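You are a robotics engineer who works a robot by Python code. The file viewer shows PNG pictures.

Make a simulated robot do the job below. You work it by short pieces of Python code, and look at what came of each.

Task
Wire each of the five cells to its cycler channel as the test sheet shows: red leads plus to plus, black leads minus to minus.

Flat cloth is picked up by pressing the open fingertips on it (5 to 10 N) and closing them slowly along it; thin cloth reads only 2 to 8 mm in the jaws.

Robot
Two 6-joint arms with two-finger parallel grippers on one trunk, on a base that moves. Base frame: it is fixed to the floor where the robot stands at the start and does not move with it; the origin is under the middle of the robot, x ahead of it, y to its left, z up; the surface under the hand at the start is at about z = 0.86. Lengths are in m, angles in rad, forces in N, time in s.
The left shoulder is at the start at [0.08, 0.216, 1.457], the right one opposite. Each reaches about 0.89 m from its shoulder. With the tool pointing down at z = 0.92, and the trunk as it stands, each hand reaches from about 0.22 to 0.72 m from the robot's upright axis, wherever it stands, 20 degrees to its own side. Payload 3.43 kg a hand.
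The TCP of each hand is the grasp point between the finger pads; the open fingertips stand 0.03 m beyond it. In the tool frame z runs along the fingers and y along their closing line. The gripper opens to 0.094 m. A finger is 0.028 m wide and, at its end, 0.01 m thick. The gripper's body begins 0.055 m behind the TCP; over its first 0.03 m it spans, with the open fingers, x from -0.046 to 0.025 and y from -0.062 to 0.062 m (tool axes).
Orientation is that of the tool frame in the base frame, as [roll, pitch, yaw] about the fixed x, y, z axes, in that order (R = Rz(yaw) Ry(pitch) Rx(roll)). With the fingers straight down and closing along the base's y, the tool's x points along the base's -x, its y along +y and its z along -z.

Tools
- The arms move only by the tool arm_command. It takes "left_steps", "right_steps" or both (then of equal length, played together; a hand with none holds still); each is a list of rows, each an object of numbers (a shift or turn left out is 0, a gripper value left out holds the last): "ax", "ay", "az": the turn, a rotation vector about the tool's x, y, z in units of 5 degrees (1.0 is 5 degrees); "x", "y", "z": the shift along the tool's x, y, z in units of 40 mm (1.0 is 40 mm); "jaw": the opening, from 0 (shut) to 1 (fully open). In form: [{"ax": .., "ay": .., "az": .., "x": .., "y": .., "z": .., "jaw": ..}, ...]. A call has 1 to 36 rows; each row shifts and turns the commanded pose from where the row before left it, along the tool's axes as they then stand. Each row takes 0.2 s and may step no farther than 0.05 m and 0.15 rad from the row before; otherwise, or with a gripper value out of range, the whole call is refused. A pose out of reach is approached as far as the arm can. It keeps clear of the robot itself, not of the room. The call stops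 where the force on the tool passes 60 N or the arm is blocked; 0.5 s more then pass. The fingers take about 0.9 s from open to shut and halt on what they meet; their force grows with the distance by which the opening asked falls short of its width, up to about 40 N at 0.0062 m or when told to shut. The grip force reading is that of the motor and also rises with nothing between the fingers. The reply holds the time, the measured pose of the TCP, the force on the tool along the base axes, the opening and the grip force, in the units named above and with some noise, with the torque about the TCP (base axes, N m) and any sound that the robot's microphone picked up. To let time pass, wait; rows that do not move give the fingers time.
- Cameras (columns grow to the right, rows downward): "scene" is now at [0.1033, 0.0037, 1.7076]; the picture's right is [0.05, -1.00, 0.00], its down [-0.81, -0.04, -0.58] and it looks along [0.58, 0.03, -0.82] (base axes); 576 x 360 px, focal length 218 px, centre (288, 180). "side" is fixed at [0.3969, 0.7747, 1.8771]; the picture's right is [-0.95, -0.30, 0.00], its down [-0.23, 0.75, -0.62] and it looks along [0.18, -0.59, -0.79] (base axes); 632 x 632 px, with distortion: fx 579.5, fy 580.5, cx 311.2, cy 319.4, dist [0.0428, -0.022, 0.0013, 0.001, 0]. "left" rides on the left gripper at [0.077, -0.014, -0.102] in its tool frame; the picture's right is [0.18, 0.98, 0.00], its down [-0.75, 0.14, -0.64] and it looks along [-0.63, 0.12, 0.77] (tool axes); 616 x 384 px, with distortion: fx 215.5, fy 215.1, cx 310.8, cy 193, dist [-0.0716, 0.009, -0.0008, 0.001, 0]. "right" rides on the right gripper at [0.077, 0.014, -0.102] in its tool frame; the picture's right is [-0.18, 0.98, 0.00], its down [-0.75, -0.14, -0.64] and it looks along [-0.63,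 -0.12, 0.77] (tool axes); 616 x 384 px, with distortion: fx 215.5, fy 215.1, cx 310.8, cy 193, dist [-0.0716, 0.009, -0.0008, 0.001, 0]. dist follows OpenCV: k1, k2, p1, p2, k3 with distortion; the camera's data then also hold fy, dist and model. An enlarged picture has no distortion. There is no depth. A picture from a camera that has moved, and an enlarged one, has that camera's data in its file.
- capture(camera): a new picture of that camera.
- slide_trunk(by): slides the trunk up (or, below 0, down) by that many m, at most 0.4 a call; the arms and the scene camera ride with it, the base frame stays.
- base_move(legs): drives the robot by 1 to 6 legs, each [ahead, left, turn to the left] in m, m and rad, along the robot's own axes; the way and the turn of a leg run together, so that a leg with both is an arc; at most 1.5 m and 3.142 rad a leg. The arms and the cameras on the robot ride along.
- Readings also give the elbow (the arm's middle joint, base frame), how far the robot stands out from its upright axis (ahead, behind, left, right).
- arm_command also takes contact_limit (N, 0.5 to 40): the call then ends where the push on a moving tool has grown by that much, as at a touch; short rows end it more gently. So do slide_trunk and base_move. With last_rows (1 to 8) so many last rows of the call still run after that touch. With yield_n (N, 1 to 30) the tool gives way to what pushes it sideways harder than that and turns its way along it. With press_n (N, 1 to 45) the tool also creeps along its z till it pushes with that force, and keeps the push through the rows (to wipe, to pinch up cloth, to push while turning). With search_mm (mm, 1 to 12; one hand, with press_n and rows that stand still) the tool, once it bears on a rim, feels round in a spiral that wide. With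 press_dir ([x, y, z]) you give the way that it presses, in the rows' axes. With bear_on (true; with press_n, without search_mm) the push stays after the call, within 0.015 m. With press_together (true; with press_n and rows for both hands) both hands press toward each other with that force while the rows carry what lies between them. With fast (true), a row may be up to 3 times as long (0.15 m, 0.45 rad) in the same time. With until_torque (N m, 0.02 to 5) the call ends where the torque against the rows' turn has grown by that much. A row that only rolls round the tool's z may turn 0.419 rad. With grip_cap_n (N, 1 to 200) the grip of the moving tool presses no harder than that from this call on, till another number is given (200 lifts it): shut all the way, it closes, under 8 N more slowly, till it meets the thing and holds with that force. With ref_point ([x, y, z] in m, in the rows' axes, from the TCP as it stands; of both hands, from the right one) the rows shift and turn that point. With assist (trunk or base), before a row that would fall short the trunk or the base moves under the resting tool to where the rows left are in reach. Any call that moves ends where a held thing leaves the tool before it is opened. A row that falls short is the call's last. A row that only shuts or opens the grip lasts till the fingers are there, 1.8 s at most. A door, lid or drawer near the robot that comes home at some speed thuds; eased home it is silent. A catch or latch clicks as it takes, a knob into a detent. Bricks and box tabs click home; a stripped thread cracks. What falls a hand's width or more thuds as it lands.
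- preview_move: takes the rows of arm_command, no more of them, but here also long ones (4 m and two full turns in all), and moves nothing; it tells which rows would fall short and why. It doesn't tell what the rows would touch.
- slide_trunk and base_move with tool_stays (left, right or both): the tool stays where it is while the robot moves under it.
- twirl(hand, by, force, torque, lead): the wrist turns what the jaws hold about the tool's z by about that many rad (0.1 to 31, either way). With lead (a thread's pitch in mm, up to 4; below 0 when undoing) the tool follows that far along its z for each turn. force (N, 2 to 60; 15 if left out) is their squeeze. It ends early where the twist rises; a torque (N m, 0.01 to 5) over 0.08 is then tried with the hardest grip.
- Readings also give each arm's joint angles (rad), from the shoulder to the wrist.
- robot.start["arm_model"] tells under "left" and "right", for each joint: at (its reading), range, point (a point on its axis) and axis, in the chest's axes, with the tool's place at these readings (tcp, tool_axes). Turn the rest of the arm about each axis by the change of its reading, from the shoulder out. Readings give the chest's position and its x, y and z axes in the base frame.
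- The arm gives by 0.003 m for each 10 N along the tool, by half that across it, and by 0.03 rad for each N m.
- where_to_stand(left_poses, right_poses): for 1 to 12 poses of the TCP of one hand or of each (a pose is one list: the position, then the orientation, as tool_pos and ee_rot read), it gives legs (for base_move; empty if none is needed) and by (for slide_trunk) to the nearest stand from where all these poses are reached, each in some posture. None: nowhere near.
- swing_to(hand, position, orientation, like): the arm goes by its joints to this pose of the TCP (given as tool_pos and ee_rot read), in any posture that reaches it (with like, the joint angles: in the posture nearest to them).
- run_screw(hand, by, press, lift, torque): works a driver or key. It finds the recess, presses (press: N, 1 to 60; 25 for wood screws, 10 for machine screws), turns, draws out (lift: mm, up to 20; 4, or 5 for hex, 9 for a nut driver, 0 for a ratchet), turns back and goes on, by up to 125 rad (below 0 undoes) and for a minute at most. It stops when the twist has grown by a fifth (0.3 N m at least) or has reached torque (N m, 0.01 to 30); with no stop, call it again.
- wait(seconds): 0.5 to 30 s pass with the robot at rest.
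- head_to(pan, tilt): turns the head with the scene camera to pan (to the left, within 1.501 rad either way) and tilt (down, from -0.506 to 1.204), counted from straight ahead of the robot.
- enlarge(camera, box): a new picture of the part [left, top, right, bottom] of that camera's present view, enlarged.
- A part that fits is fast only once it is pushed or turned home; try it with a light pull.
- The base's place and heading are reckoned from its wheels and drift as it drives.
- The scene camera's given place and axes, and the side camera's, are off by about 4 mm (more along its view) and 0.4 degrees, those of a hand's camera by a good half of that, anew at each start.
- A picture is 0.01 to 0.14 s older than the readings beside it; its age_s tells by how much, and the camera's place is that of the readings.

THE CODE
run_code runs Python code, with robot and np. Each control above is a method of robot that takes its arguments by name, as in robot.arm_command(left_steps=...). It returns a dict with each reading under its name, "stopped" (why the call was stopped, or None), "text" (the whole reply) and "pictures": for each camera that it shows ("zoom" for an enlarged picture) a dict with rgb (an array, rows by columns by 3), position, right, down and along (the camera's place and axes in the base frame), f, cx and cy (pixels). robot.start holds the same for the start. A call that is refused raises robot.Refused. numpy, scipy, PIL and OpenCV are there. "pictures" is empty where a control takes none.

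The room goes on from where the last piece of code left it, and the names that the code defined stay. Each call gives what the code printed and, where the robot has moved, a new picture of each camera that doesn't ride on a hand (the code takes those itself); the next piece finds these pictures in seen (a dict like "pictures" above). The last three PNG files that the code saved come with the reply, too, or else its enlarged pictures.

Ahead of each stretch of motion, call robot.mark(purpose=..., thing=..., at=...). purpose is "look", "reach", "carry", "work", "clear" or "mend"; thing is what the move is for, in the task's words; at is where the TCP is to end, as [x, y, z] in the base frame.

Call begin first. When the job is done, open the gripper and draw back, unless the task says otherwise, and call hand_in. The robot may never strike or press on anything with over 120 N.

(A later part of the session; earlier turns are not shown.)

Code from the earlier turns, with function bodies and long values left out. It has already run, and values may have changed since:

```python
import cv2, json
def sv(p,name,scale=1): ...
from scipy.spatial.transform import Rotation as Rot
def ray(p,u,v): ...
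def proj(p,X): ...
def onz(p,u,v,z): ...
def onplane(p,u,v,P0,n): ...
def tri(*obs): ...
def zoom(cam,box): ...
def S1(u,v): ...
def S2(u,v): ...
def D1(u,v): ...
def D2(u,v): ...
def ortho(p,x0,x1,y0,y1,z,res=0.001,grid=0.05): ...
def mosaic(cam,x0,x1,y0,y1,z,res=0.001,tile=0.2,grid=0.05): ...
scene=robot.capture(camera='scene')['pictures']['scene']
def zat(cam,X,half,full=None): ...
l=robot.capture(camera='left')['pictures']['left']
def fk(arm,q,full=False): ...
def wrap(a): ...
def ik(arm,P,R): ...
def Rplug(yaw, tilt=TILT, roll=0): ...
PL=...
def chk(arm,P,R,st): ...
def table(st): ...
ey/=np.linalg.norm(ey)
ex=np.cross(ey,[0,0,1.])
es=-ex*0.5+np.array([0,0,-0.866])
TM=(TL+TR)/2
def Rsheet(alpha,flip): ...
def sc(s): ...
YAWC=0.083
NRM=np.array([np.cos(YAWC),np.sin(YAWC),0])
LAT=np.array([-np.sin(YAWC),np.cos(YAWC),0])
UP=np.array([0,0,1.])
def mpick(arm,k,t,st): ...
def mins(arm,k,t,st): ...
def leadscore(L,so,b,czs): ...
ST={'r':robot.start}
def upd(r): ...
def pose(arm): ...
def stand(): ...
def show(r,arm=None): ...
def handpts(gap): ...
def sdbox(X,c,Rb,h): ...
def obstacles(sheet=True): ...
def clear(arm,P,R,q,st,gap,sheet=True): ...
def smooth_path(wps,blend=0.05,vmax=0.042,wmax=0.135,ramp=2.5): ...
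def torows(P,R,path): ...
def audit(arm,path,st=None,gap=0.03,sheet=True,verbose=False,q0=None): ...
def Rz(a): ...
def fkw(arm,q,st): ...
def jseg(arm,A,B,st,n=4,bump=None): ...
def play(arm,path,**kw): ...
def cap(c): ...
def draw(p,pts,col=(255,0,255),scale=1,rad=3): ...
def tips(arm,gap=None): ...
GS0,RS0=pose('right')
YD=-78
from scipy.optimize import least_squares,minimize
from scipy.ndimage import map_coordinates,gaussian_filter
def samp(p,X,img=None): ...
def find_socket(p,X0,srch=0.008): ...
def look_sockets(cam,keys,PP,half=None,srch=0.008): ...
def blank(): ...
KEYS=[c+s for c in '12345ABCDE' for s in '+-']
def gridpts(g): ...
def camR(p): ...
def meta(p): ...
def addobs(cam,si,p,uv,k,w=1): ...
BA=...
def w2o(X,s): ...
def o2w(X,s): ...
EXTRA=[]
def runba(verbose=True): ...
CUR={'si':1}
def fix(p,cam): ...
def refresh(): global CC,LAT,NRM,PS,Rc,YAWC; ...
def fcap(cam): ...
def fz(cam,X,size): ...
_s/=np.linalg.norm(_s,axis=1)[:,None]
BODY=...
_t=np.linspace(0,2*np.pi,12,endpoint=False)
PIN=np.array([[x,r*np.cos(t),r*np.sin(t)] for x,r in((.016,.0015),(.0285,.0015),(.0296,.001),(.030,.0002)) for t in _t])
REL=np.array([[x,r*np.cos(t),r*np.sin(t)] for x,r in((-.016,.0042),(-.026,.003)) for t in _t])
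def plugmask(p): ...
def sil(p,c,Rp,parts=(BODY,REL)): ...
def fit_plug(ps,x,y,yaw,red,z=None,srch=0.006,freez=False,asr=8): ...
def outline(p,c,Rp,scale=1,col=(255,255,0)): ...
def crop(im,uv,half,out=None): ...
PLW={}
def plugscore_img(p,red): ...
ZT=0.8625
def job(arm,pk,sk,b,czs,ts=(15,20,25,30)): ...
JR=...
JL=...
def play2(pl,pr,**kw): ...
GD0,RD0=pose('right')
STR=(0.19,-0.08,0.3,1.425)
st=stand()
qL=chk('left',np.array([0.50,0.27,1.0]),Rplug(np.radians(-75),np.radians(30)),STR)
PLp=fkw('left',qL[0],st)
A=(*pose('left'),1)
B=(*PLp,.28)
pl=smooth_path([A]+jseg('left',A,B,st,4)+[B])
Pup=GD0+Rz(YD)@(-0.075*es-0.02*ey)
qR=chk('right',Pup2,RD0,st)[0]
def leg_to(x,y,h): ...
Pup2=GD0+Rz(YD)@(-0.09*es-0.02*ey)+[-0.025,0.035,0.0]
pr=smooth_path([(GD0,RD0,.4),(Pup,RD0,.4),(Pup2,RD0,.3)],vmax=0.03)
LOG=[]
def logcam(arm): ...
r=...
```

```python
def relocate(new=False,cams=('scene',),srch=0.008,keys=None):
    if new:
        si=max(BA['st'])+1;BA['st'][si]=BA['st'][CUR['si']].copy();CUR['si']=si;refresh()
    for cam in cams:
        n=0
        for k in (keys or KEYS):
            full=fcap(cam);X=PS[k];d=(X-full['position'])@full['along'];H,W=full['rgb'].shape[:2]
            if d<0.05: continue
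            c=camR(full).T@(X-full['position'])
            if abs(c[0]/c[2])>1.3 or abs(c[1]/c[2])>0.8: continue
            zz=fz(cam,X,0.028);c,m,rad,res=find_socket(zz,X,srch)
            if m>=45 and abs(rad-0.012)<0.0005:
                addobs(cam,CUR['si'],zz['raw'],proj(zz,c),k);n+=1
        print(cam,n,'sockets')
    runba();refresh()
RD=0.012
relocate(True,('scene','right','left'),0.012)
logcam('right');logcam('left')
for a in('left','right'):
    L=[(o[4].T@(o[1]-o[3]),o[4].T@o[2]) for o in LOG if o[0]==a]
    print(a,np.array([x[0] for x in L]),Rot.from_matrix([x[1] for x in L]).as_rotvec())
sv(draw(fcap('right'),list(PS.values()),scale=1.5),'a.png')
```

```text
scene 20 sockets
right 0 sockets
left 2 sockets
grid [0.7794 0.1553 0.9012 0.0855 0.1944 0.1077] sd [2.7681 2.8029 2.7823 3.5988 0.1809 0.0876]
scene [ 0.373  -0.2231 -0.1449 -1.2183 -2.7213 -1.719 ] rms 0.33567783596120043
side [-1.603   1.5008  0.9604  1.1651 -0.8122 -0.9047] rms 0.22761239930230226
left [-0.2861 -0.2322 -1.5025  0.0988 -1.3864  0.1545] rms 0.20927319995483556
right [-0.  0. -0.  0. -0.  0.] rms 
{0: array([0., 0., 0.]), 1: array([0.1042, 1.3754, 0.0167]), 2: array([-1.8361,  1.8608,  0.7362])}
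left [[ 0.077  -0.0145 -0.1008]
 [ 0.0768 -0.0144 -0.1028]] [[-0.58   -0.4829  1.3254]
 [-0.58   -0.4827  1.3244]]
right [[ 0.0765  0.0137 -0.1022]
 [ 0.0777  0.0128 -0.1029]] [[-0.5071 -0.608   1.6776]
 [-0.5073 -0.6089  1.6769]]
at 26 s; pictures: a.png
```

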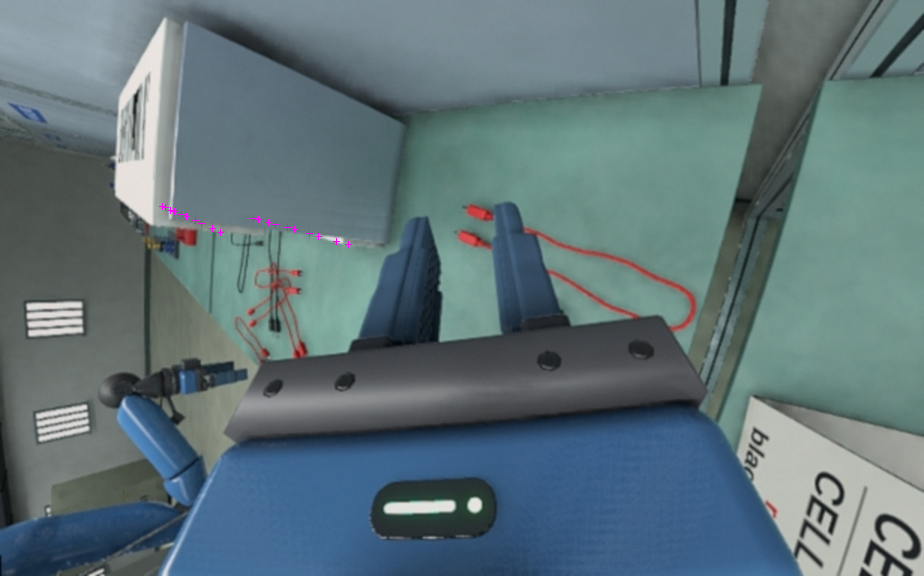

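```python
sc_=cap('scene');lc=cap('left');print(camR(sc_).T@(lc['position']-sc_['position']), camR(scene).T@(l['position']-scene['position']))
CN={}
for a,sg in(('left',-1),('right',1)):
    al=np.array([-0.6304,-sg*0.1186,0.7671]);al/=np.linalg.norm(al);rt=np.array([-sg*0.1849,0.9828,0]);rt-=al*(al@rt);rt/=np.linalg.norm(rt)
    CN[a]=(np.array([0.0768,sg*0.0144,-0.102]),np.column_stack([rt,np.cross(al,rt),al]));print(Rot.from_matrix(CN[a][1]).as_rotvec())
def rpose(arm):
    r=ST['r'];return np.array(r[arm+'_tool_pos'],float),Rot.from_euler('xyz',r[arm+'_ee_rot']).as_matrix()
_pc={}
def pose(arm):
    key=(arm,ST['r']['time_s'],tuple(ST['r'][arm+'_tool_pos']))
    if key not in _pc:
        p=cap(arm);R=camR(p)@CN[arm][1].T;_pc[key]=(np.array(p['position'])-R@CN[arm][0],R)
        LOG.append((arm,np.array(p['position']),camR(p),*rpose(arm)))
    return _pc[key][0].copy(),_pc[key][1].copy()
_ref=refresh
def refresh():
    global ZT
    _ref();ZT=BA['g'][2]-0.0396
refresh();print(ZT)
TIPB=0.0015
def grasp_pose(c,yaw,tilt,gapz=0.001):
    R=Rplug(yaw,tilt);d=np.array([np.cos(yaw),np.sin(yaw),0])
    tip=np.array([c[0],c[1],0])-TIPB*d+[0,0,ZT+gapz+0.014*np.sin(tilt)]
    return tip-0.03*R[:,2],R
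def locate(k,cams=('side','scene'),srch=0.003,guess=None,asr=6):
    s=BA['st'][CUR['si']]
    X,yw=(w2o(PLW[k][0],s),PLW[k][1]+s[2]) if guess is None else guess
    X=np.array([X[0],X[1],ZT+.007]);tiles=[];res=[]
    for cam in cams:
        p=fz(cam,X,.036);c,y,sc1=fit_plug([p],X[0],X[1],yw,k[0]=='R',srch=srch,asr=asr)
        print(' ',k,cam,c,round(np.degrees(y),1),round(sc1,2));res.append((c,y,sc1))
        tiles.append(crop(outline(p,c,Rz(np.degrees(y))),proj(p,c),min(p['rgb'].shape[0]/2,p['f']*.045/((c-p['position'])@p['along'])),300))
    return res,np.hstack(tiles)
res,im=locate('K5a');sv(im,'a.png')
c=(res[0][0]+res[1][0])/2;yw=(res[0][1]+res[1][1])/2
T=np.radians(27);G,RG=grasp_pose(c,yw,T);st=stand()
A=(*pose('right'),.3);B=(G+[0,0,.03],RG,.27)
p1=smooth_path([A]+jseg('right',A,B,st,6,[0,0.0,0.03])+[B]);audit('right',p1,verbose=True)
print(robot.preview_move(right_steps=torows(*pose('right'),p1))['text'])
```

```text
[-0.2518  0.2609  0.5548] [-0.252   0.2626  0.5561]
[-0.5798 -0.4809  1.3247]
[-0.505  -0.6088  1.6772]
0.8615566876129248
  K5a side [ 0.7888 -0.4235  0.8686] 19.1 0.03
  K5a scene [ 0.7896 -0.4243  0.8686] 12.8 0.36
0 [ 0.8687 -0.5032  1.1219] [ 0.99  0.73  0.    1.18  0.94 -1.84  2.46] 0.17
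1 [ 0.8679 -0.501   1.1179] [ 0.98  0.72  0.    1.19  0.92 -1.84  2.39] 0.17
2 [ 0.8666 -0.4972  1.1113] [ 0.97  0.7   0.    1.22  0.9  -1.83  2.27] 0.18
3 [ 0.8652 -0.4935  1.1045] [ 0.96  0.68  0.    1.25  0.87 -1.82  2.14] 0.19
4 [ 0.8635 -0.4898  1.0976] [ 0.96  0.65  0.    1.28  0.85 -1.81  2.02] 0.2
5 [ 0.8615 -0.4861  1.0906] [ 0.95  0.63  0.    1.3   0.83 -1.8   1.89] 0.2
6 [ 0.8593 -0.4826  1.0835] [ 0.94  0.61  0.    1.33  0.8  -1.8   1.77] 0.21
7 [ 0.8568 -0.479   1.0762] [ 0.93  0.59  0.    1.35  0.78 -1.79  1.64] 0.22
8 [ 0.854  -0.4755  1.0688] [ 0.92  0.57  0.    1.38  0.75 -1.77  1.52] 0.23
9 [ 0.8511 -0.4722  1.0612] [ 0.92  0.54  0.    1.4   0.73 -1.76  1.39] 0.24
10 [ 0.8479 -0.4689  1.0537] [ 0.91  0.52  0.    1.42  0.7  -1.75  1.26] 0.25
11 [ 0.8445 -0.4657  1.0459] [ 0.9   0.5   0.    1.45  0.68 -1.74  1.13] 0.26
12 [ 0.8408 -0.4625  1.0381] [ 0.89  0.47  0.    1.47  0.65 -1.73  1.01] 0.28
13 [ 0.837  -0.4594  1.0302] [ 0.88  0.45  0.    1.49  0.63 -1.71  0.88] 0.29
14 [ 0.833  -0.4565  1.0223] [ 0.88  0.43  0.    1.51  0.6  -1.7   0.75] 0.3
15 [ 0.8288 -0.4536  1.0143] [ 0.87  0.4   0.    1.53  0.58 -1.69  0.62] 0.32
16 [ 0.8245 -0.4508  1.0063] [ 0.86  0.38  0.    1.55  0.55 -1.67  0.5 ] 0.34
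17 [ 0.8199 -0.4481  0.9981] [ 0.85  0.35  0.    1.56  0.53 -1.65  0.37] 0.36
18 [ 0.8153 -0.4456  0.99  ] [ 0.84  0.33  0.    1.58  0.5  -1.64  0.24] 0.37
19 [ 0.8105 -0.443   0.9818] [ 0.84  0.31  0.    1.59  0.48 -1.62  0.11] 0.39
20 [ 0.8056 -0.4406  0.9736] [ 0.83  0.28  0.    1.61  0.46 -1.6  -0.01] 0.41
21 [ 0.8005 -0.4383  0.9653] [ 0.82  0.25  0.    1.62  0.43 -1.58 -0.14] 0.43
22 [ 0.7953 -0.436   0.9571] [ 0.81  0.23  0.    1.63  0.41 -1.55 -0.27] 0.45
23 [ 0.7899 -0.4339  0.9488] [ 0.81  0.21  0.    1.64  0.38 -1.53 -0.39] 0.47
24 [ 0.7845 -0.4318  0.9406] [ 0.8   0.18  0.    1.65  0.36 -1.51 -0.52] 0.5
25 [ 0.779  -0.4297  0.9323] [ 0.79  0.16  0.    1.66  0.34 -1.48 -0.64] 0.52
26 [ 0.7758 -0.4284  0.9273] [ 0.79  0.14  0.    1.66  0.33 -1.46 -0.72] 0.54
27 [ 0.7747 -0.428   0.9256] [ 0.78  0.14  0.    1.67  0.32 -1.46 -0.74] 0.55
  rows 28 joint margin 0.17 (0, array([ 0.99,  0.73,  0.  ,  1.18,  0.94, -1.84,  2.46])) reach 0.077 jump 0.13 {'table': (0.031, 27)}
every row is in reach
at 26 s; pictures: scene, side, a.png
```

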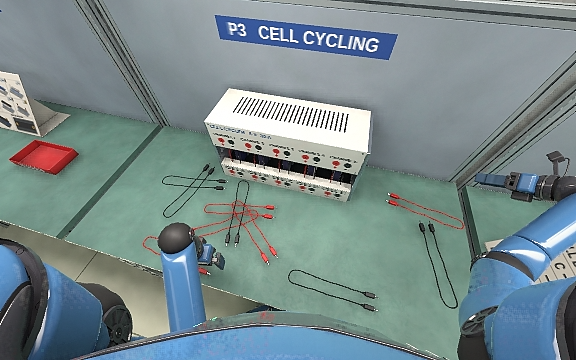

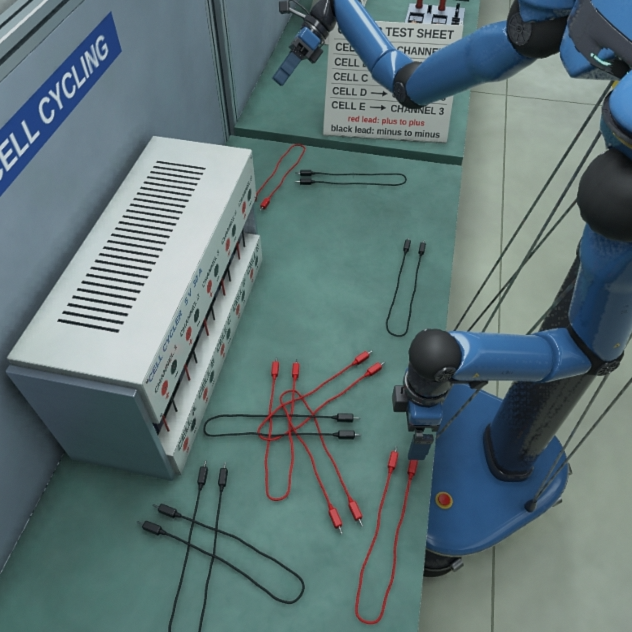

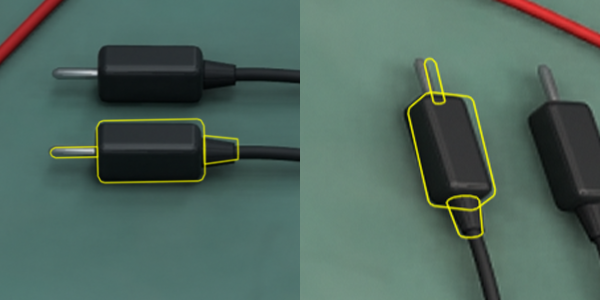

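```python
def plugscore_img(p,red):
    f=cv2.GaussianBlur(p['rgb'].astype(np.float32),(0,0),0.8);r=(2*f[...,1]-f[...,0]-f[...,2])/(f.sum(-1)+6)
    rd=(f[...,0]-f[...,1])/(f[...,0]+f[...,1]+4)
    if red: m=np.clip((rd+0.15)/0.5,0,1)
    else:
        g=(r>0.06)&(f[...,1]>f[...,2]);Gt=np.median(f[...,1][g]) if g.any() else 130;t=np.median(r[g]) if g.any() else .12
        m=np.maximum(np.clip((0.72*Gt-f[...,1])/(0.3*Gt),0,1),np.clip((0.8*t-r)/(0.7*t),0,1)*(f[...,1]<0.8*Gt))*(rd<0.15)*(f[...,2]<1.3*f[...,1]+4)
    return (m-0.5).astype(np.float32)
res,im=locate('K5a')
c=(res[0][0]+res[1][0])/2;yw=(res[0][1]+res[1][1])/2
G,RG=grasp_pose(c,yw,T);B=(G+[0,0,.025],RG,.27)
p1=smooth_path([A]+jseg('right',A,B,st,6,[0,0.0,0.03])+[B]);m,j=audit('right',p1)
lc0=cap('left')['position']
r=play('right',p1);show(r,'right');print(pose('right')[0]-B[0],Rot.from_matrix(B[1].T@pose('right')[1]).as_rotvec(),cap('left')['position']-lc0)
res2,im2=locate('K5a',('right',),guess=(c,yw))
sv(np.hstack([im,im2]),'a.png');sv(draw(fz('right',G+[0.01,0,-0.015],0.05),tips('right')),'b.png')
```

```text
K5a side [ 0.7887 -0.4214  0.8686] 16.4 0.96
  K5a scene [ 0.7883 -0.4227  0.8686] 17.0 0.93
  rows 28 joint margin 0.17 (0, array([ 0.99,  0.73,  0.  ,  1.18,  0.94, -1.84,  2.46])) reach 0.077 jump 0.13 {'table': (0.026, 27)}
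t 32.4 stopped: None
  right [ 0.7738 -0.4258  0.9185] [ 3.14   0.472 -2.853] F [0.7, -0.3, 0.5] T [0.01, 0.03, 0.02] gap 0.0257 0.1 q [ 0.78  0.13  0.    1.65  0.33 -1.44 -0.76]
  stand [ 0.1883 -0.0823  0.2989  1.4247] ["right joints allow a turn about the tool's z of: [3.665, -2.094]"]
[ 0.0016 -0.     -0.0009] [-0.0021 -0.0018  0.0024] [-0.001   0.0005 -0.0012]
  K5a right [ 0.7872 -0.4272  0.8686] 16.2 0.91
at 32 s; pictures: scene, side, a.png, b.png
```

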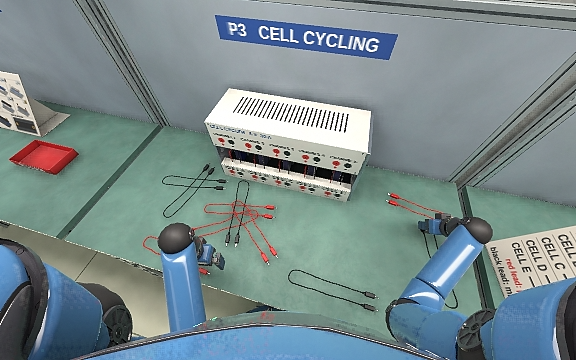

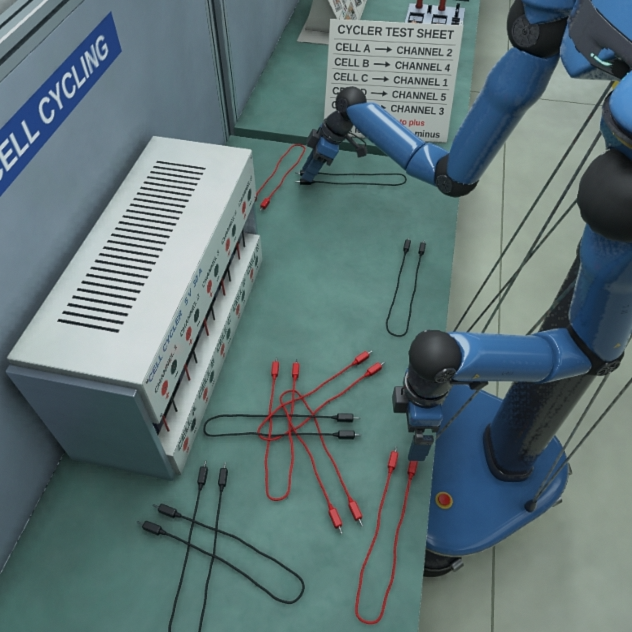

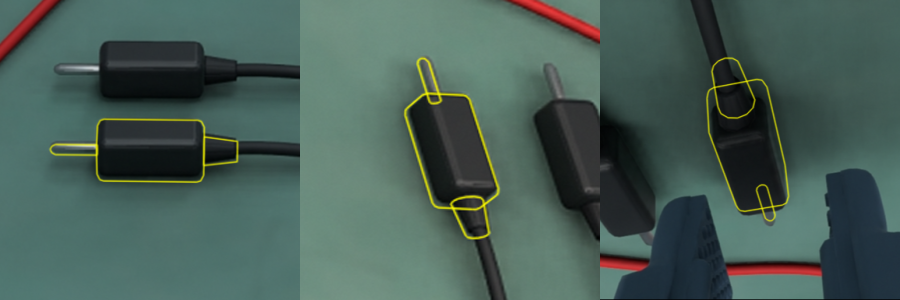

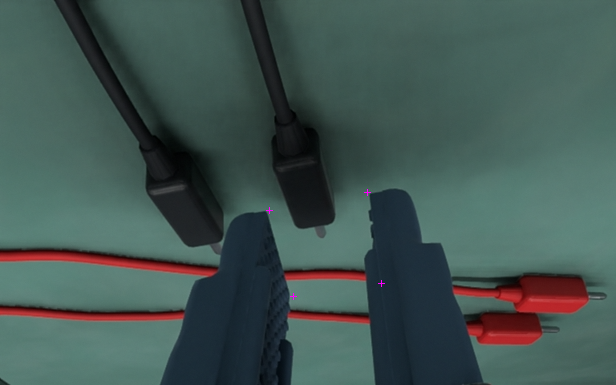

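```python
_pc={}
def pose(arm):
    key=(arm,ST['r']['time_s'],tuple(ST['r'][arm+'_tool_pos']))
    if key not in _pc:
        p=cap(arm);R=camR(p)@CN[arm][1].T;P=np.array(p['position'])-R@CN[arm][0];P2,R2=rpose(arm)
        _pc[key]=((P+P2)/2,Rot.from_matrix([R,R2]).mean().as_matrix());LOG.append((arm,np.array(p['position']),camR(p),P2,R2))
    return _pc[key][0].copy(),_pc[key][1].copy()
def fix(p,cam):
    R=camR(p);pos=np.array(p['position']);raw=meta(p)
    if cam in('left','right'):
        P,Rt=pose(cam);pos=P+Rt@CN[cam][0];R=Rt@CN[cam][1];raw.update(position=pos,right=R[:,0],down=R[:,1],along=R[:,2])
    e=BA['cam'][cam];pos=pos+R@e[:3];R=R@Rot.from_rotvec(e[3:]).as_matrix()
    if cam=='side':
        s=BA['st'][CUR['si']];pos=w2o(pos,s);R=Rot.from_euler('z',s[2]).as_matrix()@R
    q=dict(p);q.update(position=pos,right=R[:,0],down=R[:,1],along=R[:,2],raw=raw);return q
def contour(p,c,Rp,n=(60,24,16)):
    hs=[cv2.convexHull(proj(p,M@Rp.T+c).astype(np.float32))[:,0] for M in(BODY,PIN,REL)];out=[]
    for i,h in enumerate(hs):
        h2=np.vstack([h,h[:1]]);d=np.diff(h2,axis=0);L=np.linalg.norm(d,axis=1)+1e-9;s=np.r_[0,np.cumsum(L)]
        t=(np.arange(n[i])+.5)/n[i]*s[-1];j=np.searchsorted(s,t)-1;pt=h2[j]+d[j]*((t-s[j])/L[j])[:,None]
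        nr=np.stack([d[j,1],-d[j,0]],1)/L[j][:,None];nr*=np.sign(((pt-h.mean(0))*nr).sum(1))[:,None]
        ok=np.array([all(cv2.pointPolygonTest(hs[k],(float(a),float(b)),False)<0 for k in range(3) if k!=i) for a,b in pt])
        out.append((pt[ok],nr[ok],i))
    return out
def edgeimg(p,red,sig):
    f=cv2.GaussianBlur(p['rgb'].astype(np.float32),(0,0),sig)
    a=-(f[...,0]-f[...,1])/(f[...,0]+f[...,1]+4)*1.2 if red else np.log(f[...,1]+8)
    b=(2*f[...,1]-f[...,0]-f[...,2])/(f.sum(-1)+6)*4
    return a,b
def edgescore(p,ab,c,Rp,d):
    s=0
    for pt,nr,i in contour(p,c,Rp):
        if len(pt)==0: continue
        im=ab[1] if i==1 else ab[0];o=pt+nr*d;n_=pt-nr*d
        v=map_coordinates(im,[o[:,1],o[:,0]],order=1,mode='nearest')-map_coordinates(im,[n_[:,1],n_[:,0]],order=1,mode='nearest')
        s+=np.tanh(v/0.5).sum()
    return s/85
def refine(ps,c,yaw,red,z=None):
    v=np.array([c[0]*1e3,c[1]*1e3,np.degrees(yaw)]);z=ZT+.007 if z is None else z
    for mm,stp in((0.9,1.5),(0.35,0.5)):
        ds=[max(1.0,mm*1e-3*p['f']/((c-p['position'])@p['along'])) for p in ps];abs_=[edgeimg(p,red,0.6*d) for p,d in zip(ps,ds)]
        f=lambda v:-np.mean([edgescore(p,ab,np.array([v[0]*1e-3,v[1]*1e-3,z]),Rz(v[2]),d) for p,ab,d in zip(ps,abs_,ds)])
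        if mm>0.5: v=min((v+[a,b,0] for a in(-3,-1.5,0,1.5,3) for b in(-3,-1.5,0,1.5,3)),key=f)
        o=minimize(f,v,method='Nelder-Mead',options=dict(initial_simplex=np.vstack([v,v+np.diag([stp,stp,2*stp])]),xatol=.03,fatol=1e-4));v=o.x
    return np.array([v[0]*1e-3,v[1]*1e-3,z]),np.radians(v[2]),-o.fun
def locate(k,cams=('side','scene'),srch=0.003,guess=None,asr=6,size=300):
    s=BA['st'][CUR['si']]
    X,yw=(w2o(PLW[k][0],s),PLW[k][1]+s[2]) if guess is None else guess
    X=np.array([X[0],X[1],ZT+.007]);tiles=[];res=[]
    for cam in cams:
        p=fz(cam,X,.036);c,y,sc1=fit_plug([p],X[0],X[1],yw,k[0]=='R',srch=srch,asr=asr);c,y,sc2=refine([p],c,y,k[0]=='R')
        print(' ',k,cam,c,round(np.degrees(y),1),round(sc1,2),round(sc2,2));res.append((c,y,sc1,sc2))
        tiles.append(crop(outline(p,c,Rz(np.degrees(y))),proj(p,c),min(p['rgb'].shape[0]/2,p['f']*.045/((c-p['position'])@p['along'])),size))
    return res,np.hstack(tiles)
res2,im2=locate('K5a',('right',),guess=(c,yw),size=400)
res3,im3=locate('K5b',('right','side'),size=400,srch=0.006)
res4,im4=locate('R5a',('right','side','scene'),size=400,srch=0.006)
sv(np.vstack([np.hstack([im2,im3]),im4]),'a.png')
```

```text
K5a right [ 0.7872 -0.4267  0.8686] 15.5 0.93 0.37
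  K5b right [ 0.7966 -0.461   0.8686] 15.0 0.99 0.38
  K5b side [ 0.7995 -0.458   0.8686] 14.9 0.9 0.23
  R5a right [ 0.863  -0.314   0.8686] 86.8 0.82 0.32
  R5a side [ 0.8629 -0.3067  0.8686] 84.5 0.82 0.44
  R5a scene [ 0.863  -0.3063  0.8686] 84.7 0.87 0.55
at 32 s; pictures: a.png
```

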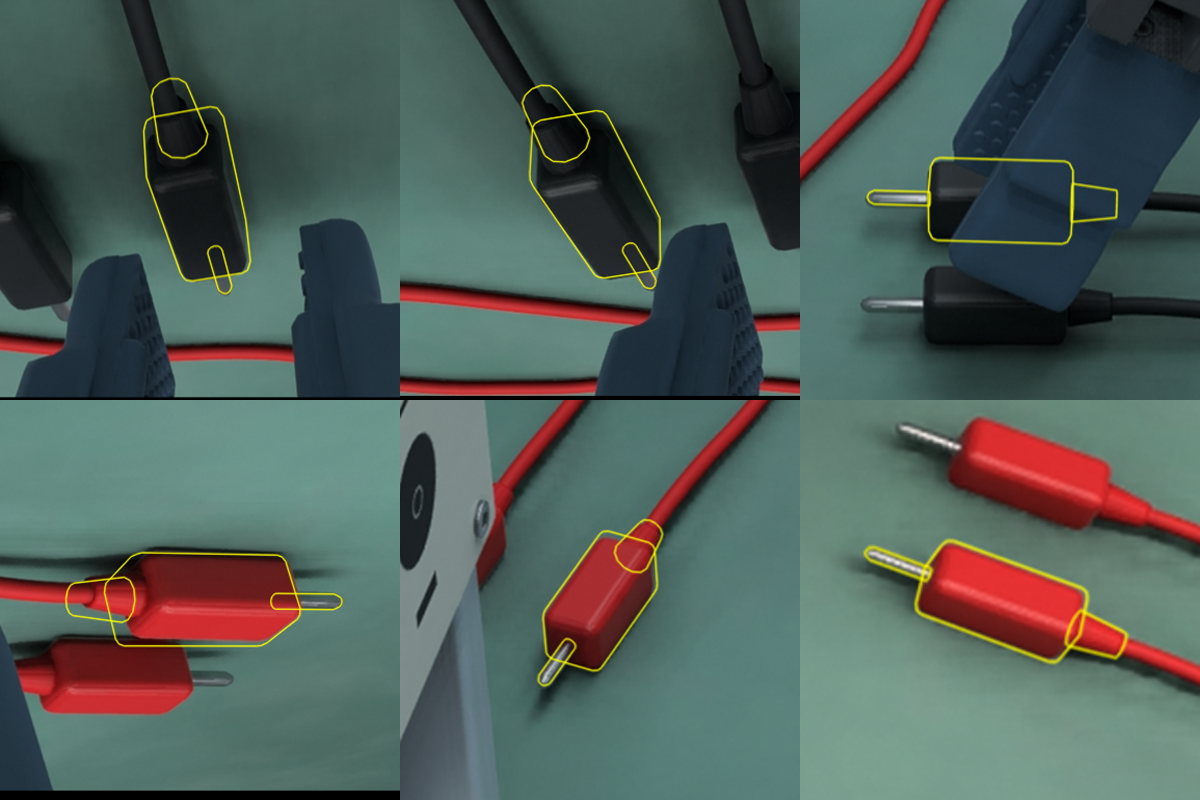

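```python
def setdims(L,w,h,r=1.8,pin=14,rel=9,r1=4,r2=2.8):
    global BODY,PIN,REL,DIM
    DIM=dict(L=L*1e-3,w=w*1e-3,h=h*1e-3,pin=pin*1e-3)
    BODY=np.array([np.array([a*(L/2-r),b*(w/2-r),c*(h/2-r)])+s*r for a in(-1,1) for b in(-1,1) for c in(-1,1) for s in _s if s@[a,b,c]>0.5])*1e-3
    e=L/2+pin
    PIN=np.array([[x,q*np.cos(t),q*np.sin(t)] for x,q in((L/2,1.5),(e-1.5,1.5),(e-.4,1),(e,.2)) for t in _t])*1e-3
    REL=np.array([[x,q*np.cos(t),q*np.sin(t)] for x,q in((-L/2,r1),(-L/2-rel,r2)) for t in _t])*1e-3
views=[];s2=BA['st'][CUR['si']]
for k,cam in(('R5a','right'),('R5a','scene'),('R5a','side'),('R2a','side'),('R2a','scene'),('R1a','side'),('R1a','scene'),('R3a','side')):
    X=w2o(PLW[k][0],s2);p=fz(cam,X,.03);views.append([k,cam,p,X+([0,-.005,0] if cam=='right' else 0),PLW[k][1]])
def redness(p):
    f=p['rgb'].astype(np.float32);return np.clip(((f[...,0]-f[...,1])+35)/ (f[...,0]+f[...,1]+4)/0.35,0,1)
setdims(30,12,12)
tiles=[]
for v in views:
    c,y,s_=fit_plug([v[2]],v[3][0],v[3][1],v[4],True,z=ZT+.006,srch=.003);c,y,s_=refine([v[2]],c,y,True,z=ZT+.006);v[3],v[4]=c,y;print(v[0],v[1],c,np.degrees(y),s_)
    p=v[2];sc_=2
    tiles.append(crop(outline(p,c,Rz(np.degrees(y)),2),proj(p,c)*2,2*p['f']*.033/((c-p['position'])@p['along']),400))
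sv(np.vstack([np.hstack(tiles[:4]),np.hstack(tiles[4:])]),'a.png')
```

```text
R5a right [ 0.8645 -0.3106  0.8676] 83.63506681585247 0.3722943663597107
R5a scene [ 0.8635 -0.3058  0.8676] 84.03323861089723 0.39075255393981934
R5a side [ 0.8642 -0.307   0.8676] 85.10947728151378 0.34115004539489746
R2a side [0.5011 0.0879 0.8676] -124.95722362633019 0.3765924274921417
R2a scene [0.501  0.0888 0.8676] -124.81571461886996 0.37949422001838684
R1a side [0.6659 0.1693 0.8676] -76.1822270299339 0.42355719208717346
R1a scene [0.666  0.1707 0.8676] -76.10168945539803 0.36099475622177124
R3a side [0.4628 0.4264 0.8676] 130.00630564906214 0.5049899816513062
at 32 s; pictures: a.png
```

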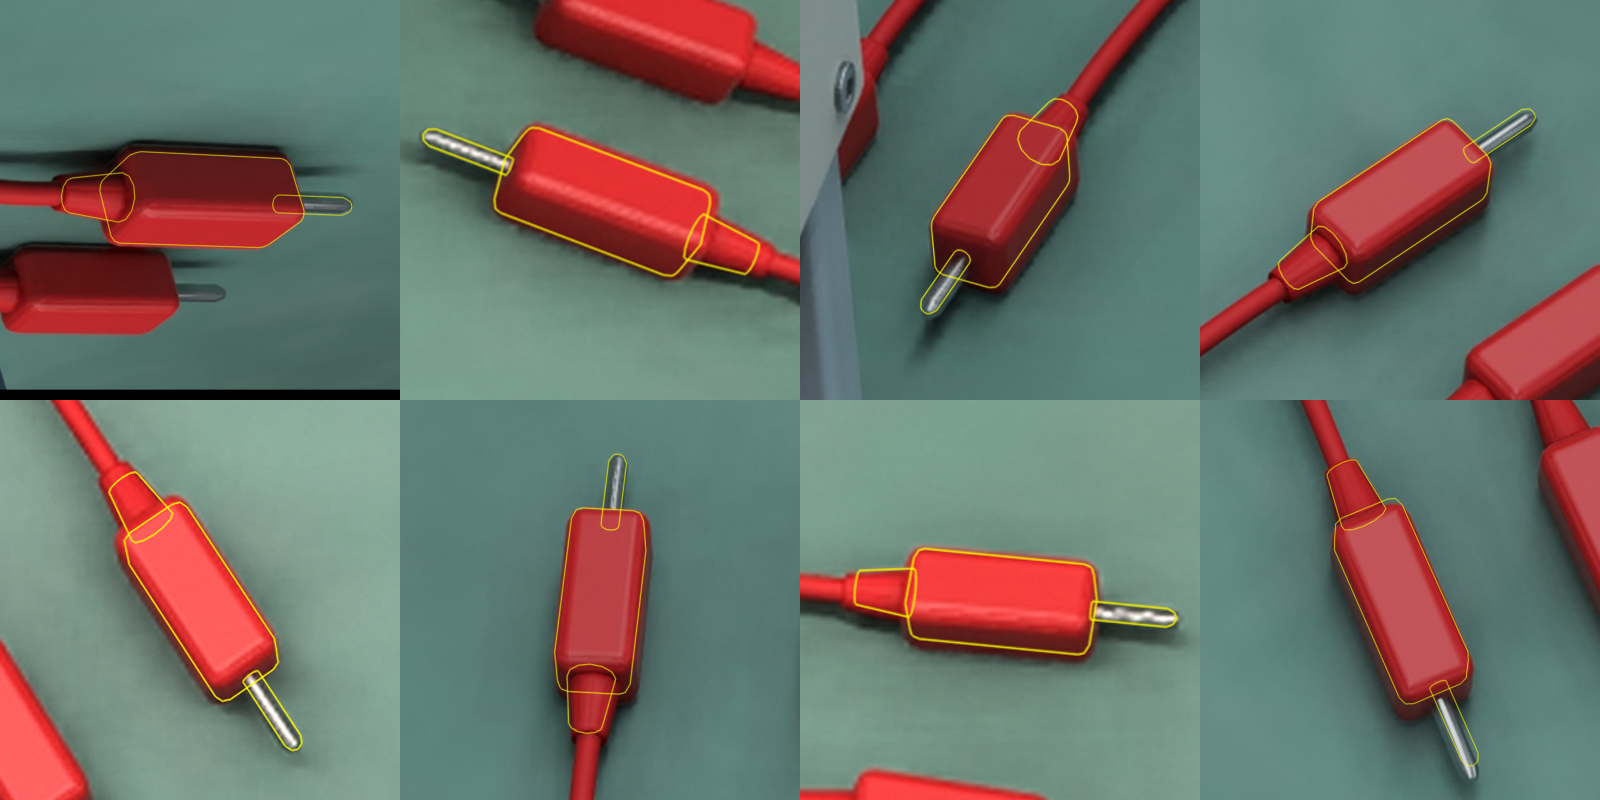

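```python
def edgepts(p,c,Rp,red=True,rng=2.0,parts=(0,2)):
    """sub-pixel edge points near the model's outline"""
    ppm=1e-3*p['f']/((c-p['position'])@p['along']);f=cv2.GaussianBlur(p['rgb'].astype(np.float32),(0,0),max(.7,.15*ppm))
    im=(f[...,0]-f[...,1])/(f[...,0]+f[...,1]+4) if red else -f[...,1]
    out=[];t=np.linspace(-rng,rng,41)*ppm
    for pt,nr,i in contour(p,c,Rp):
        if i not in parts: continue
        for a,n in zip(pt,nr):
            q=a+t[:,None]*n;v=map_coordinates(im,[q[:,1],q[:,0]],order=1,mode='nearest');g=-np.gradient(v);j=g.argmax()
            if 1<j<39 and (v[:5].mean()-v[-5:].mean())>(0.2 if red else 12):
                w=np.clip(g-0.5*g[j],0,None)*(np.abs(np.arange(41)-j)<8);out.append((*(a+n*(w@t)/w.sum()),i))
    return np.array(out),ppm
def hulldist(p,c,Rp,E):
    r=np.zeros(len(E))
    for i,M in enumerate((BODY,PIN,REL)):
        m=E[:,2]==i
        if not m.any(): continue
        uv=proj(p,M@Rp.T+c);h=uv[cv2.convexHull(uv.astype(np.float32),returnPoints=False)[:,0]]
        d=np.roll(h,-1,0)-h;L=np.linalg.norm(d,axis=1);k=L>1e-3;n=np.stack([d[k,1],-d[k,0]],1)/L[k,None];n*=np.sign(((h[k]-h.mean(0))*n).sum(1))[:,None]
        r[m]=(E[m,:2]@n.T-(h[k]*n).sum(1)).max(1)
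    return r
setdims(31,12.5,13.5)
Es=[edgepts(v[2],v[3],Rz(np.degrees(v[4]))) for v in views]
def f(x):
    setdims(x[0],x[1],x[2],x[3],rel=x[4],r1=x[5],r2=x[6]);r=[]
    for i,(v,(E,ppm)) in enumerate(zip(views,Es)):
        a=x[7+3*i:10+3*i];r.append(hulldist(v[2],np.array([a[0]*1e-3,a[1]*1e-3,ZT+.007]),Rz(a[2]),E)/ppm)
    return np.concatenate(r)
x0=np.r_[31,12.5,13.5,1.8,10,4,3,np.concatenate([[v[3][0]*1e3,v[3][1]*1e3,np.degrees(v[4])] for v in views])]
o=least_squares(f,x0,loss='soft_l1',f_scale=0.2,diff_step=None);print(o.x[:7],np.median(np.abs(o.fun)));print(o.x[7:].reshape(-1,3))
blank()
```

```text
[31.0122 13.1432 13.2455  1.961  10.0185  4.5697  2.8931] 0.11591355060172442
[[ 862.1277 -312.9067   83.8568]
 [ 862.9603 -306.1026   84.4317]
 [ 862.897  -305.7197   84.6632]
 [ 500.9188   89.864  -124.6139]
 [ 500.8872   89.3552 -124.4272]
 [ 665.2272  170.7523  -74.929 ]
 [ 664.9409  170.3157  -75.0167]
 [ 462.0237  428.0176  129.5474]]
at 32 s; pictures: a.png
```

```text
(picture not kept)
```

```python
setdims(31,13,13,2,pin=14,rel=10,r1=4.5,r2=2.9);HH=0.0065
def refine2(p,c,yaw,red,freez=False,rngs=(2.0,1.0)):
    c=np.array(c,float)
    for rng in rngs:
        E,ppm=edgepts(p,c,Rz(np.degrees(yaw)),red,rng)
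        if len(E)<15: return c,yaw,0,9
        f=lambda a:hulldist(p,np.array([a[0]*1e-3,a[1]*1e-3,a[3]*1e-3 if freez else c[2]]),Rz(a[2]),E)/ppm
        o=least_squares(f,[c[0]*1e3,c[1]*1e3,np.degrees(yaw)]+([c[2]*1e3] if freez else []),loss='cauchy',f_scale=0.25)
        c=np.array([o.x[0]*1e-3,o.x[1]*1e-3,o.x[3]*1e-3 if freez else c[2]]);yaw=np.radians(o.x[2])
    return c,yaw,int((np.abs(o.fun)<0.4).sum()),float(np.median(np.abs(o.fun)))
def locate(k,cams=('side','scene'),srch=0.003,guess=None,asr=6,size=300,freez=False):
    s=BA['st'][CUR['si']]
    X,yw=(w2o(PLW[k][0],s),PLW[k][1]+s[2]) if guess is None else guess
    X=np.array([X[0],X[1],ZT+HH]);tiles=[];res=[]
    for cam in cams:
        p=fz(cam,X,.036);c,y,sc1=fit_plug([p],X[0],X[1],yw,k[0]=='R',z=ZT+HH,srch=srch,asr=asr);c,y,n,e=refine2(p,c,y,k[0]=='R',freez)
        print(' ',k,cam,c,round(np.degrees(y),1),'fill %.2f edges %d res %.2f'%(sc1,n,e));res.append((c,y,sc1,n,e,p))
        tiles.append(crop(outline(p,c,Rz(np.degrees(y))),proj(p,c),min(p['rgb'].shape[0]/2,p['f']*.04/((c-p['position'])@p['along'])),size))
    return res,np.hstack(tiles)
rs,im=locate('K5a',('right',),guess=(np.array([.7872,-.4267]),np.radians(16)),size=400)
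rs2,im2=locate('K5a',('right',),guess=(np.array([.7872,-.4267]),np.radians(16)),size=400,freez=True)
rs3,im3=locate('R5a',('right',),srch=.006,size=400,freez=True)
sv(np.hstack([im,im2,im3]),'a.png');print(ZT)
```

```text
K5a right [ 0.7897 -0.4266  0.8681] 16.4 fill 0.89 edges 41 res 0.13
  K5a right [ 0.7919 -0.4264  0.8663] 16.2 fill 0.89 edges 45 res 0.10
  R5a right [ 0.8649 -0.3108  0.867 ] 83.7 fill 0.83 edges 54 res 0.06
0.8615566876129248
at 32 s; pictures: a.png
```

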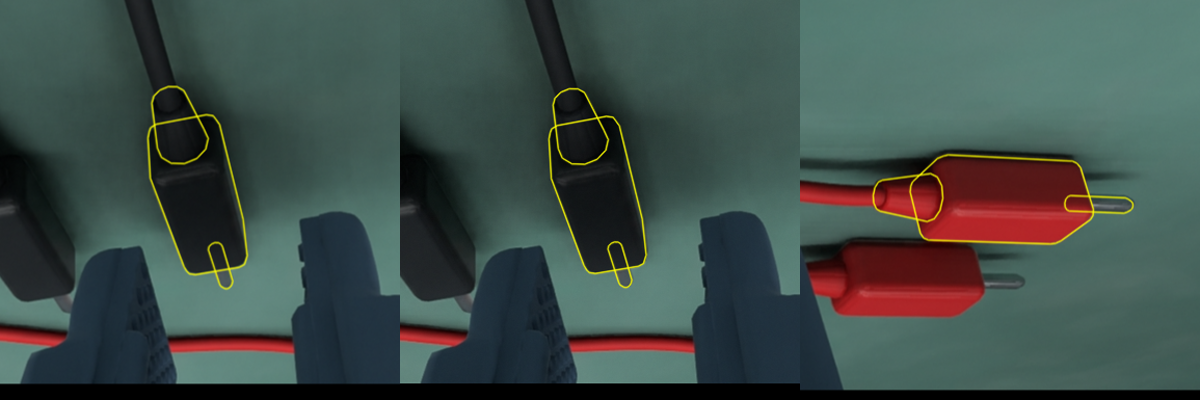

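```python
ZT=0.860
c=np.array([0.7915,-0.4264,ZT+HH]);yw=np.radians(16.3)
G,RG=grasp_pose(c,yw,T,gapz=0.0)
robot.mark(purpose='reach',thing='black lead for cell E',at=[float(v) for v in G])
pth=[(G+[0,0,z],RG,.27) for z in (0.019,0.014,0.009,0.005,0.002,0.0,-0.0015,-0.003)]
r=play('right',pth,contact_limit=3);show(r,'right')
P,R=pose('right');print(P-G,'lowest corner',min(t[2] for t in tips('right')))
sv(draw(fz('right',c,0.04),tips('right')),'a.png');sv(draw(fz('side',c,0.04),tips('right')),'b.png')
```

```text
t 34.9 stopped: stopped in row 8 (right hand): the force on the tool changed by as much as was asked; the commanded pose now lies on the row's line, as far along as the tool got
  right [ 0.7772 -0.43    0.894 ] [ 3.139  0.471 -2.855] F [-0.6, -0.6, 1.3] T [-0.01, 0.0, 0.01] gap 0.0257 0.0 q [ 0.79  0.14  0.    1.56  0.33 -1.37 -0.79]
  stand [ 0.1881 -0.0821  0.299   1.4247] ["right joints allow a turn about the tool's z of: [3.665, -2.094]", "stopped in row 8 (right hand): the force on the tool changed by as much as was asked; the commanded pose now lies on the row's line, as far along as the tool got"]
[0.0006 0.0005 0.0007] lowest corner 0.8606702613862175
at 35 s; pictures: scene, side, a.png, b.png
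```

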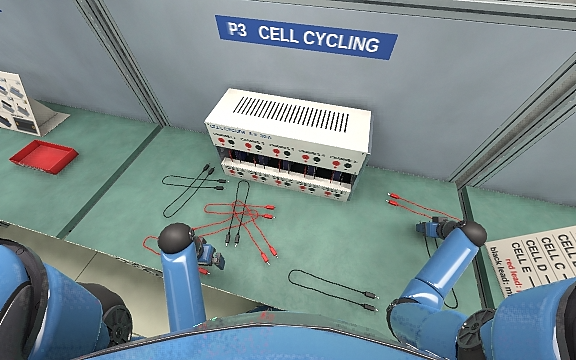

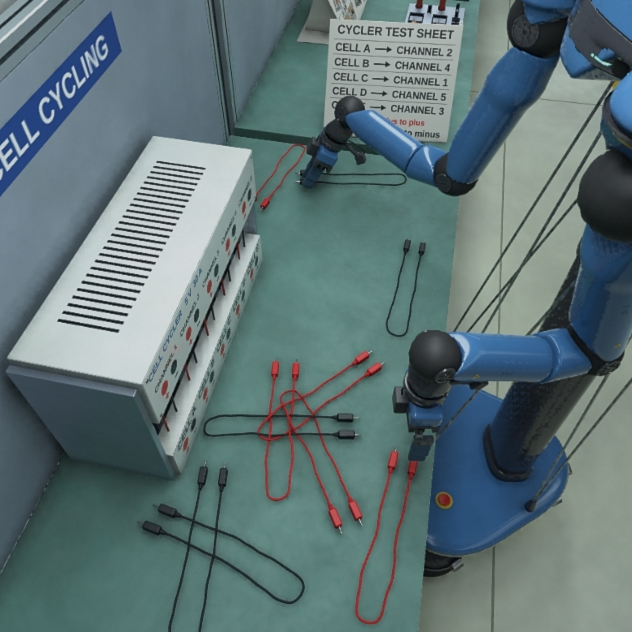

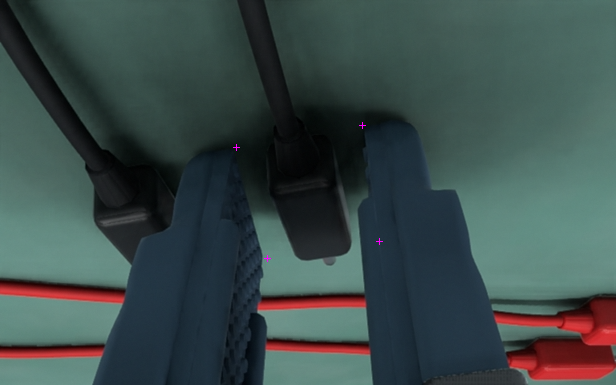

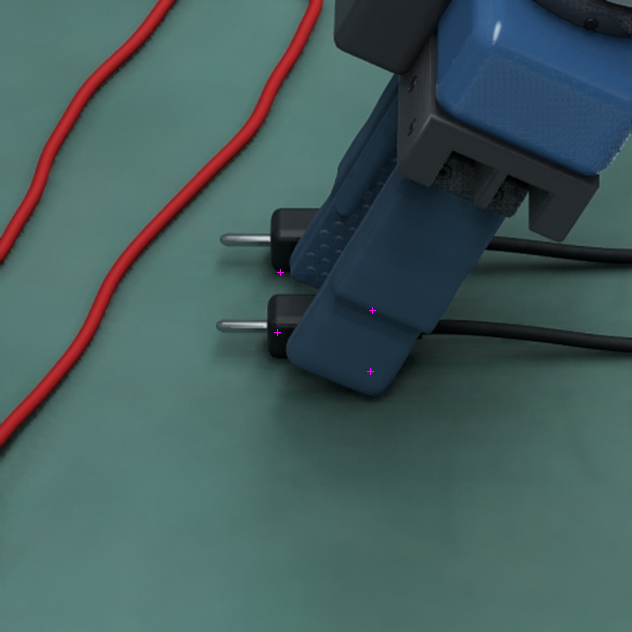

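```python
EXTRA.append(lambda g,ce,se:(g[2]-0.0395-0.860)/0.0008)
def refresh(): _ref()
P,R=pose('right')
rows=torows(P,R,[(P+[0,0,.0006],R,.27)])+[{'jaw':0}]
r=upd(robot.arm_command(right_steps=rows));show(r,'right')
P,R=pose('right')
rs,im=locate('K5a',('right',),guess=(c,yw),size=500,srch=0.0)
print('in tool',R.T@(rs[0][0]-P),R.T@(c-P))
p=fz('side',c,0.04);sv(np.hstack([im,cv2.resize(outline(p,c,Rz(16.3)),(500,500))]),'a.png')
```

```text
t 35.7 stopped: None
  right [ 0.7766 -0.4298  0.8941] [-3.135  0.472 -2.849] F [0.3, 0.7, -0.3] T [-0.02, -0.01, -0.02] gap 0.0126 40.3 q [ 0.79  0.14  0.    1.57  0.33 -1.36 -0.79]
  stand [ 0.1883 -0.0823  0.2989  1.4247] ["right joints allow a turn about the tool's z of: [3.665, -2.094]"]
  K5a right [ 0.7796 -0.4263  0.8665] 53.8 fill 1.23 edges 0 res 9.00
in tool [0.0089 0.0032 0.0263] [-0.0012 -0.0002  0.0315]
at 36 s; pictures: scene, side, a.png
```

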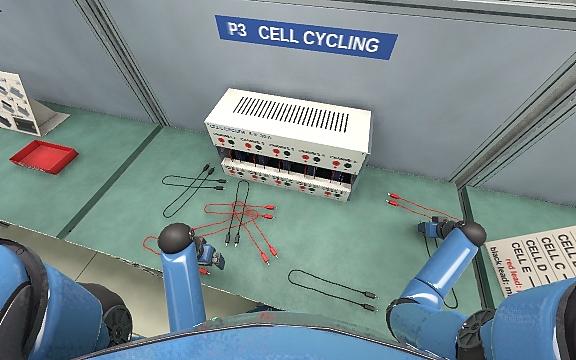

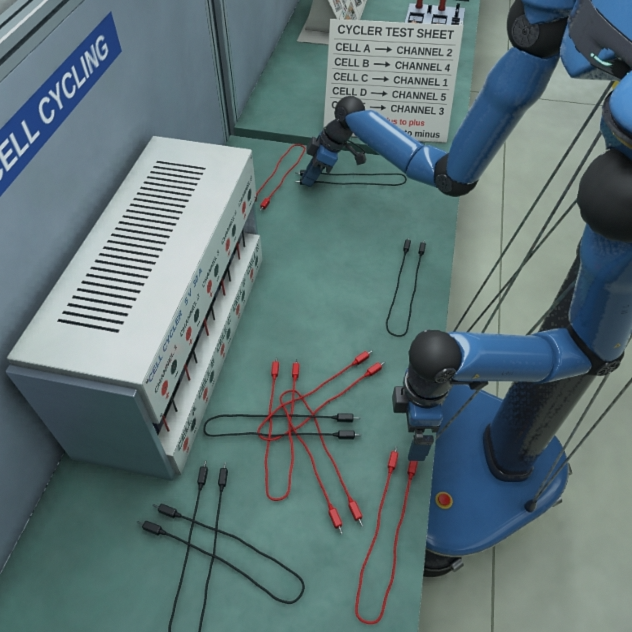

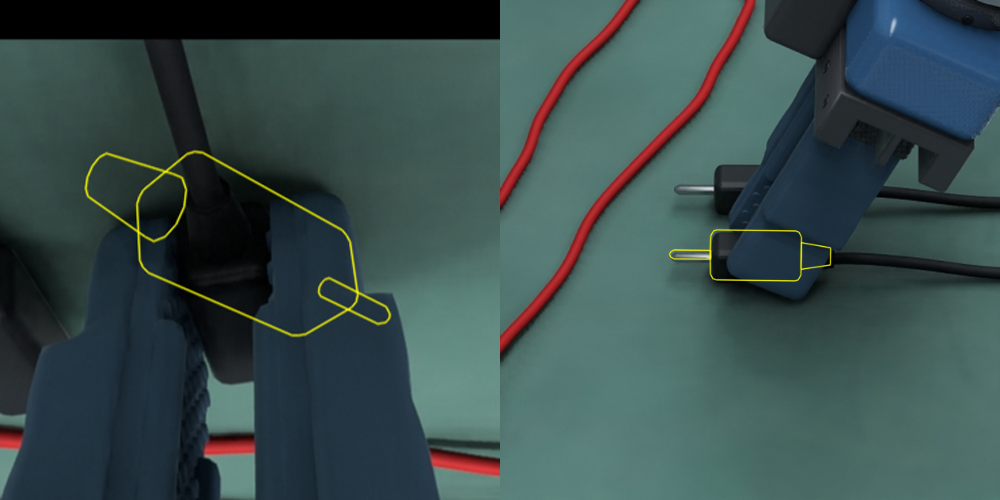

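```python
HELD={}
def hold(arm,c,name):
    P,R=pose(arm);ct=R.T@(np.array([c[0],c[1],0.860+HH])-P);ct[1]=0
    a=R.T@np.array([R[0,2],R[1,2],0]);a[1]=0;a/=np.linalg.norm(a)
    ax=np.cross(R[:,1],UP);ax/=np.linalg.norm(ax);a=R.T@ax;a[1]=0;a/=np.linalg.norm(a)
    HELD[arm]=dict(c=ct,a=a,tilt=np.arctan2(a[2],-a[0]),name=name);print('held',HELD[arm])
def tip_t(arm): h=HELD[arm];return h['c']+h['a']*(0.0155+0.014)
def plug_pose(arm,tip,yaw,roll=0):
    R=Rplug(yaw,HELD[arm]['tilt'],roll);return np.array(tip)-R@tip_t(arm),R
def held_now(arm):
    P,R=pose(arm);h=HELD[arm];a=R@h['a'];y=R[:,1];return P+R@h['c'],np.column_stack([a,y,np.cross(a,y)])
hold('right',c,'K5a')
runba();refresh();ZT=0.860
S=PS['E-'];P,R=pose('right')
Ppre,Rpre=plug_pose('right',S-0.008*NRM,YAWC)
pth=smooth_path([(P,R),(P+[-0.005,0.003,0.055],R),(Ppre-0.05*NRM-0.10*LAT+[0,0,.015],Rpre),(Ppre-0.035*NRM,Rpre),(Ppre,Rpre)],vmax=0.035,blend=0.04)
m,j=audit('right',pth,gap=0.013)
robot.mark(purpose='carry',thing='black lead to cell E minus',at=[float(v) for v in Ppre])
r=play('right',pth);show(r,'right');print(pose('right')[0]-Ppre)
def views(arm,k,size=0.04):
    c_,Rp=held_now(arm);S=PS[k];X=(S+c_)/2;ims=[]
    for cam in('side','scene',arm):
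        p=fz(cam,X,size if cam!=arm else 0.05);q=dict(p);q['rgb']=outline(p,c_,Rp);im=draw(q,[S],(0,255,255))
        h=p['rgb'].shape[0]/2;ims.append(crop(im,np.clip(proj(p,X),[h,h],[p['rgb'].shape[1]-h,h]),h,500))
    return np.hstack(ims)
sv(views('right','E-'),'a.png')
```

```text
held {'c': array([-0.0012,  0.    ,  0.0315]), 'a': array([-0.8907,  0.    ,  0.4545]), 'tilt': np.float64(0.471864473313008), 'name': 'K5a'}
grid [0.78   0.1551 0.8996 0.0856 0.1945 0.1077] sd [2.6278 2.7954 0.7712 3.6007 0.1792 0.087 ]
scene [ 0.6709  0.2272  1.3437 -1.2341 -2.7878 -1.8182] rms 0.3358275371787339
side [-1.9361  2.1405  2.306   1.1477 -0.8913 -1.008 ] rms 0.22773444522670858
left [-0.2324 -0.6663 -0.7316  0.673  -0.908   0.5709] rms 0.1784969202707444
right [-0. -0.  0.  0.  0. -0.] rms 
{0: array([0., 0., 0.]), 1: array([0.0696, 1.3795, 0.0143]), 2: array([-1.7898,  2.0016,  0.739 ])}
  rows 15 joint margin 0.50 (2, array([ 0.75,  0.11,  0.  ,  1.77,  0.31, -1.51, -0.7 ])) reach 0.153 jump 0.14 {'cycler/fing': (0.027, 14), 'cycler/body': (0.037, 14), 'table': (0.007, 0)}
t 39.1 stopped: None
  right [ 0.7471 -0.0813  0.9267] [ 3.137  0.468 -3.062] F [-0.6, 0.6, -0.3] T [-0.01, 0.04, 0.03] gap 0.0129 39.5 q [-0.2   0.05  0.    1.78 -0.18 -1.4   0.41]
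  stand [ 0.1882 -0.0825  0.2989  1.4247] ["right joints allow a turn about the tool's z of: [2.618, -3.316]"]
[ 0.0018  0.0015 -0.0002]
at 39 s; pictures: scene, side, a.png
```

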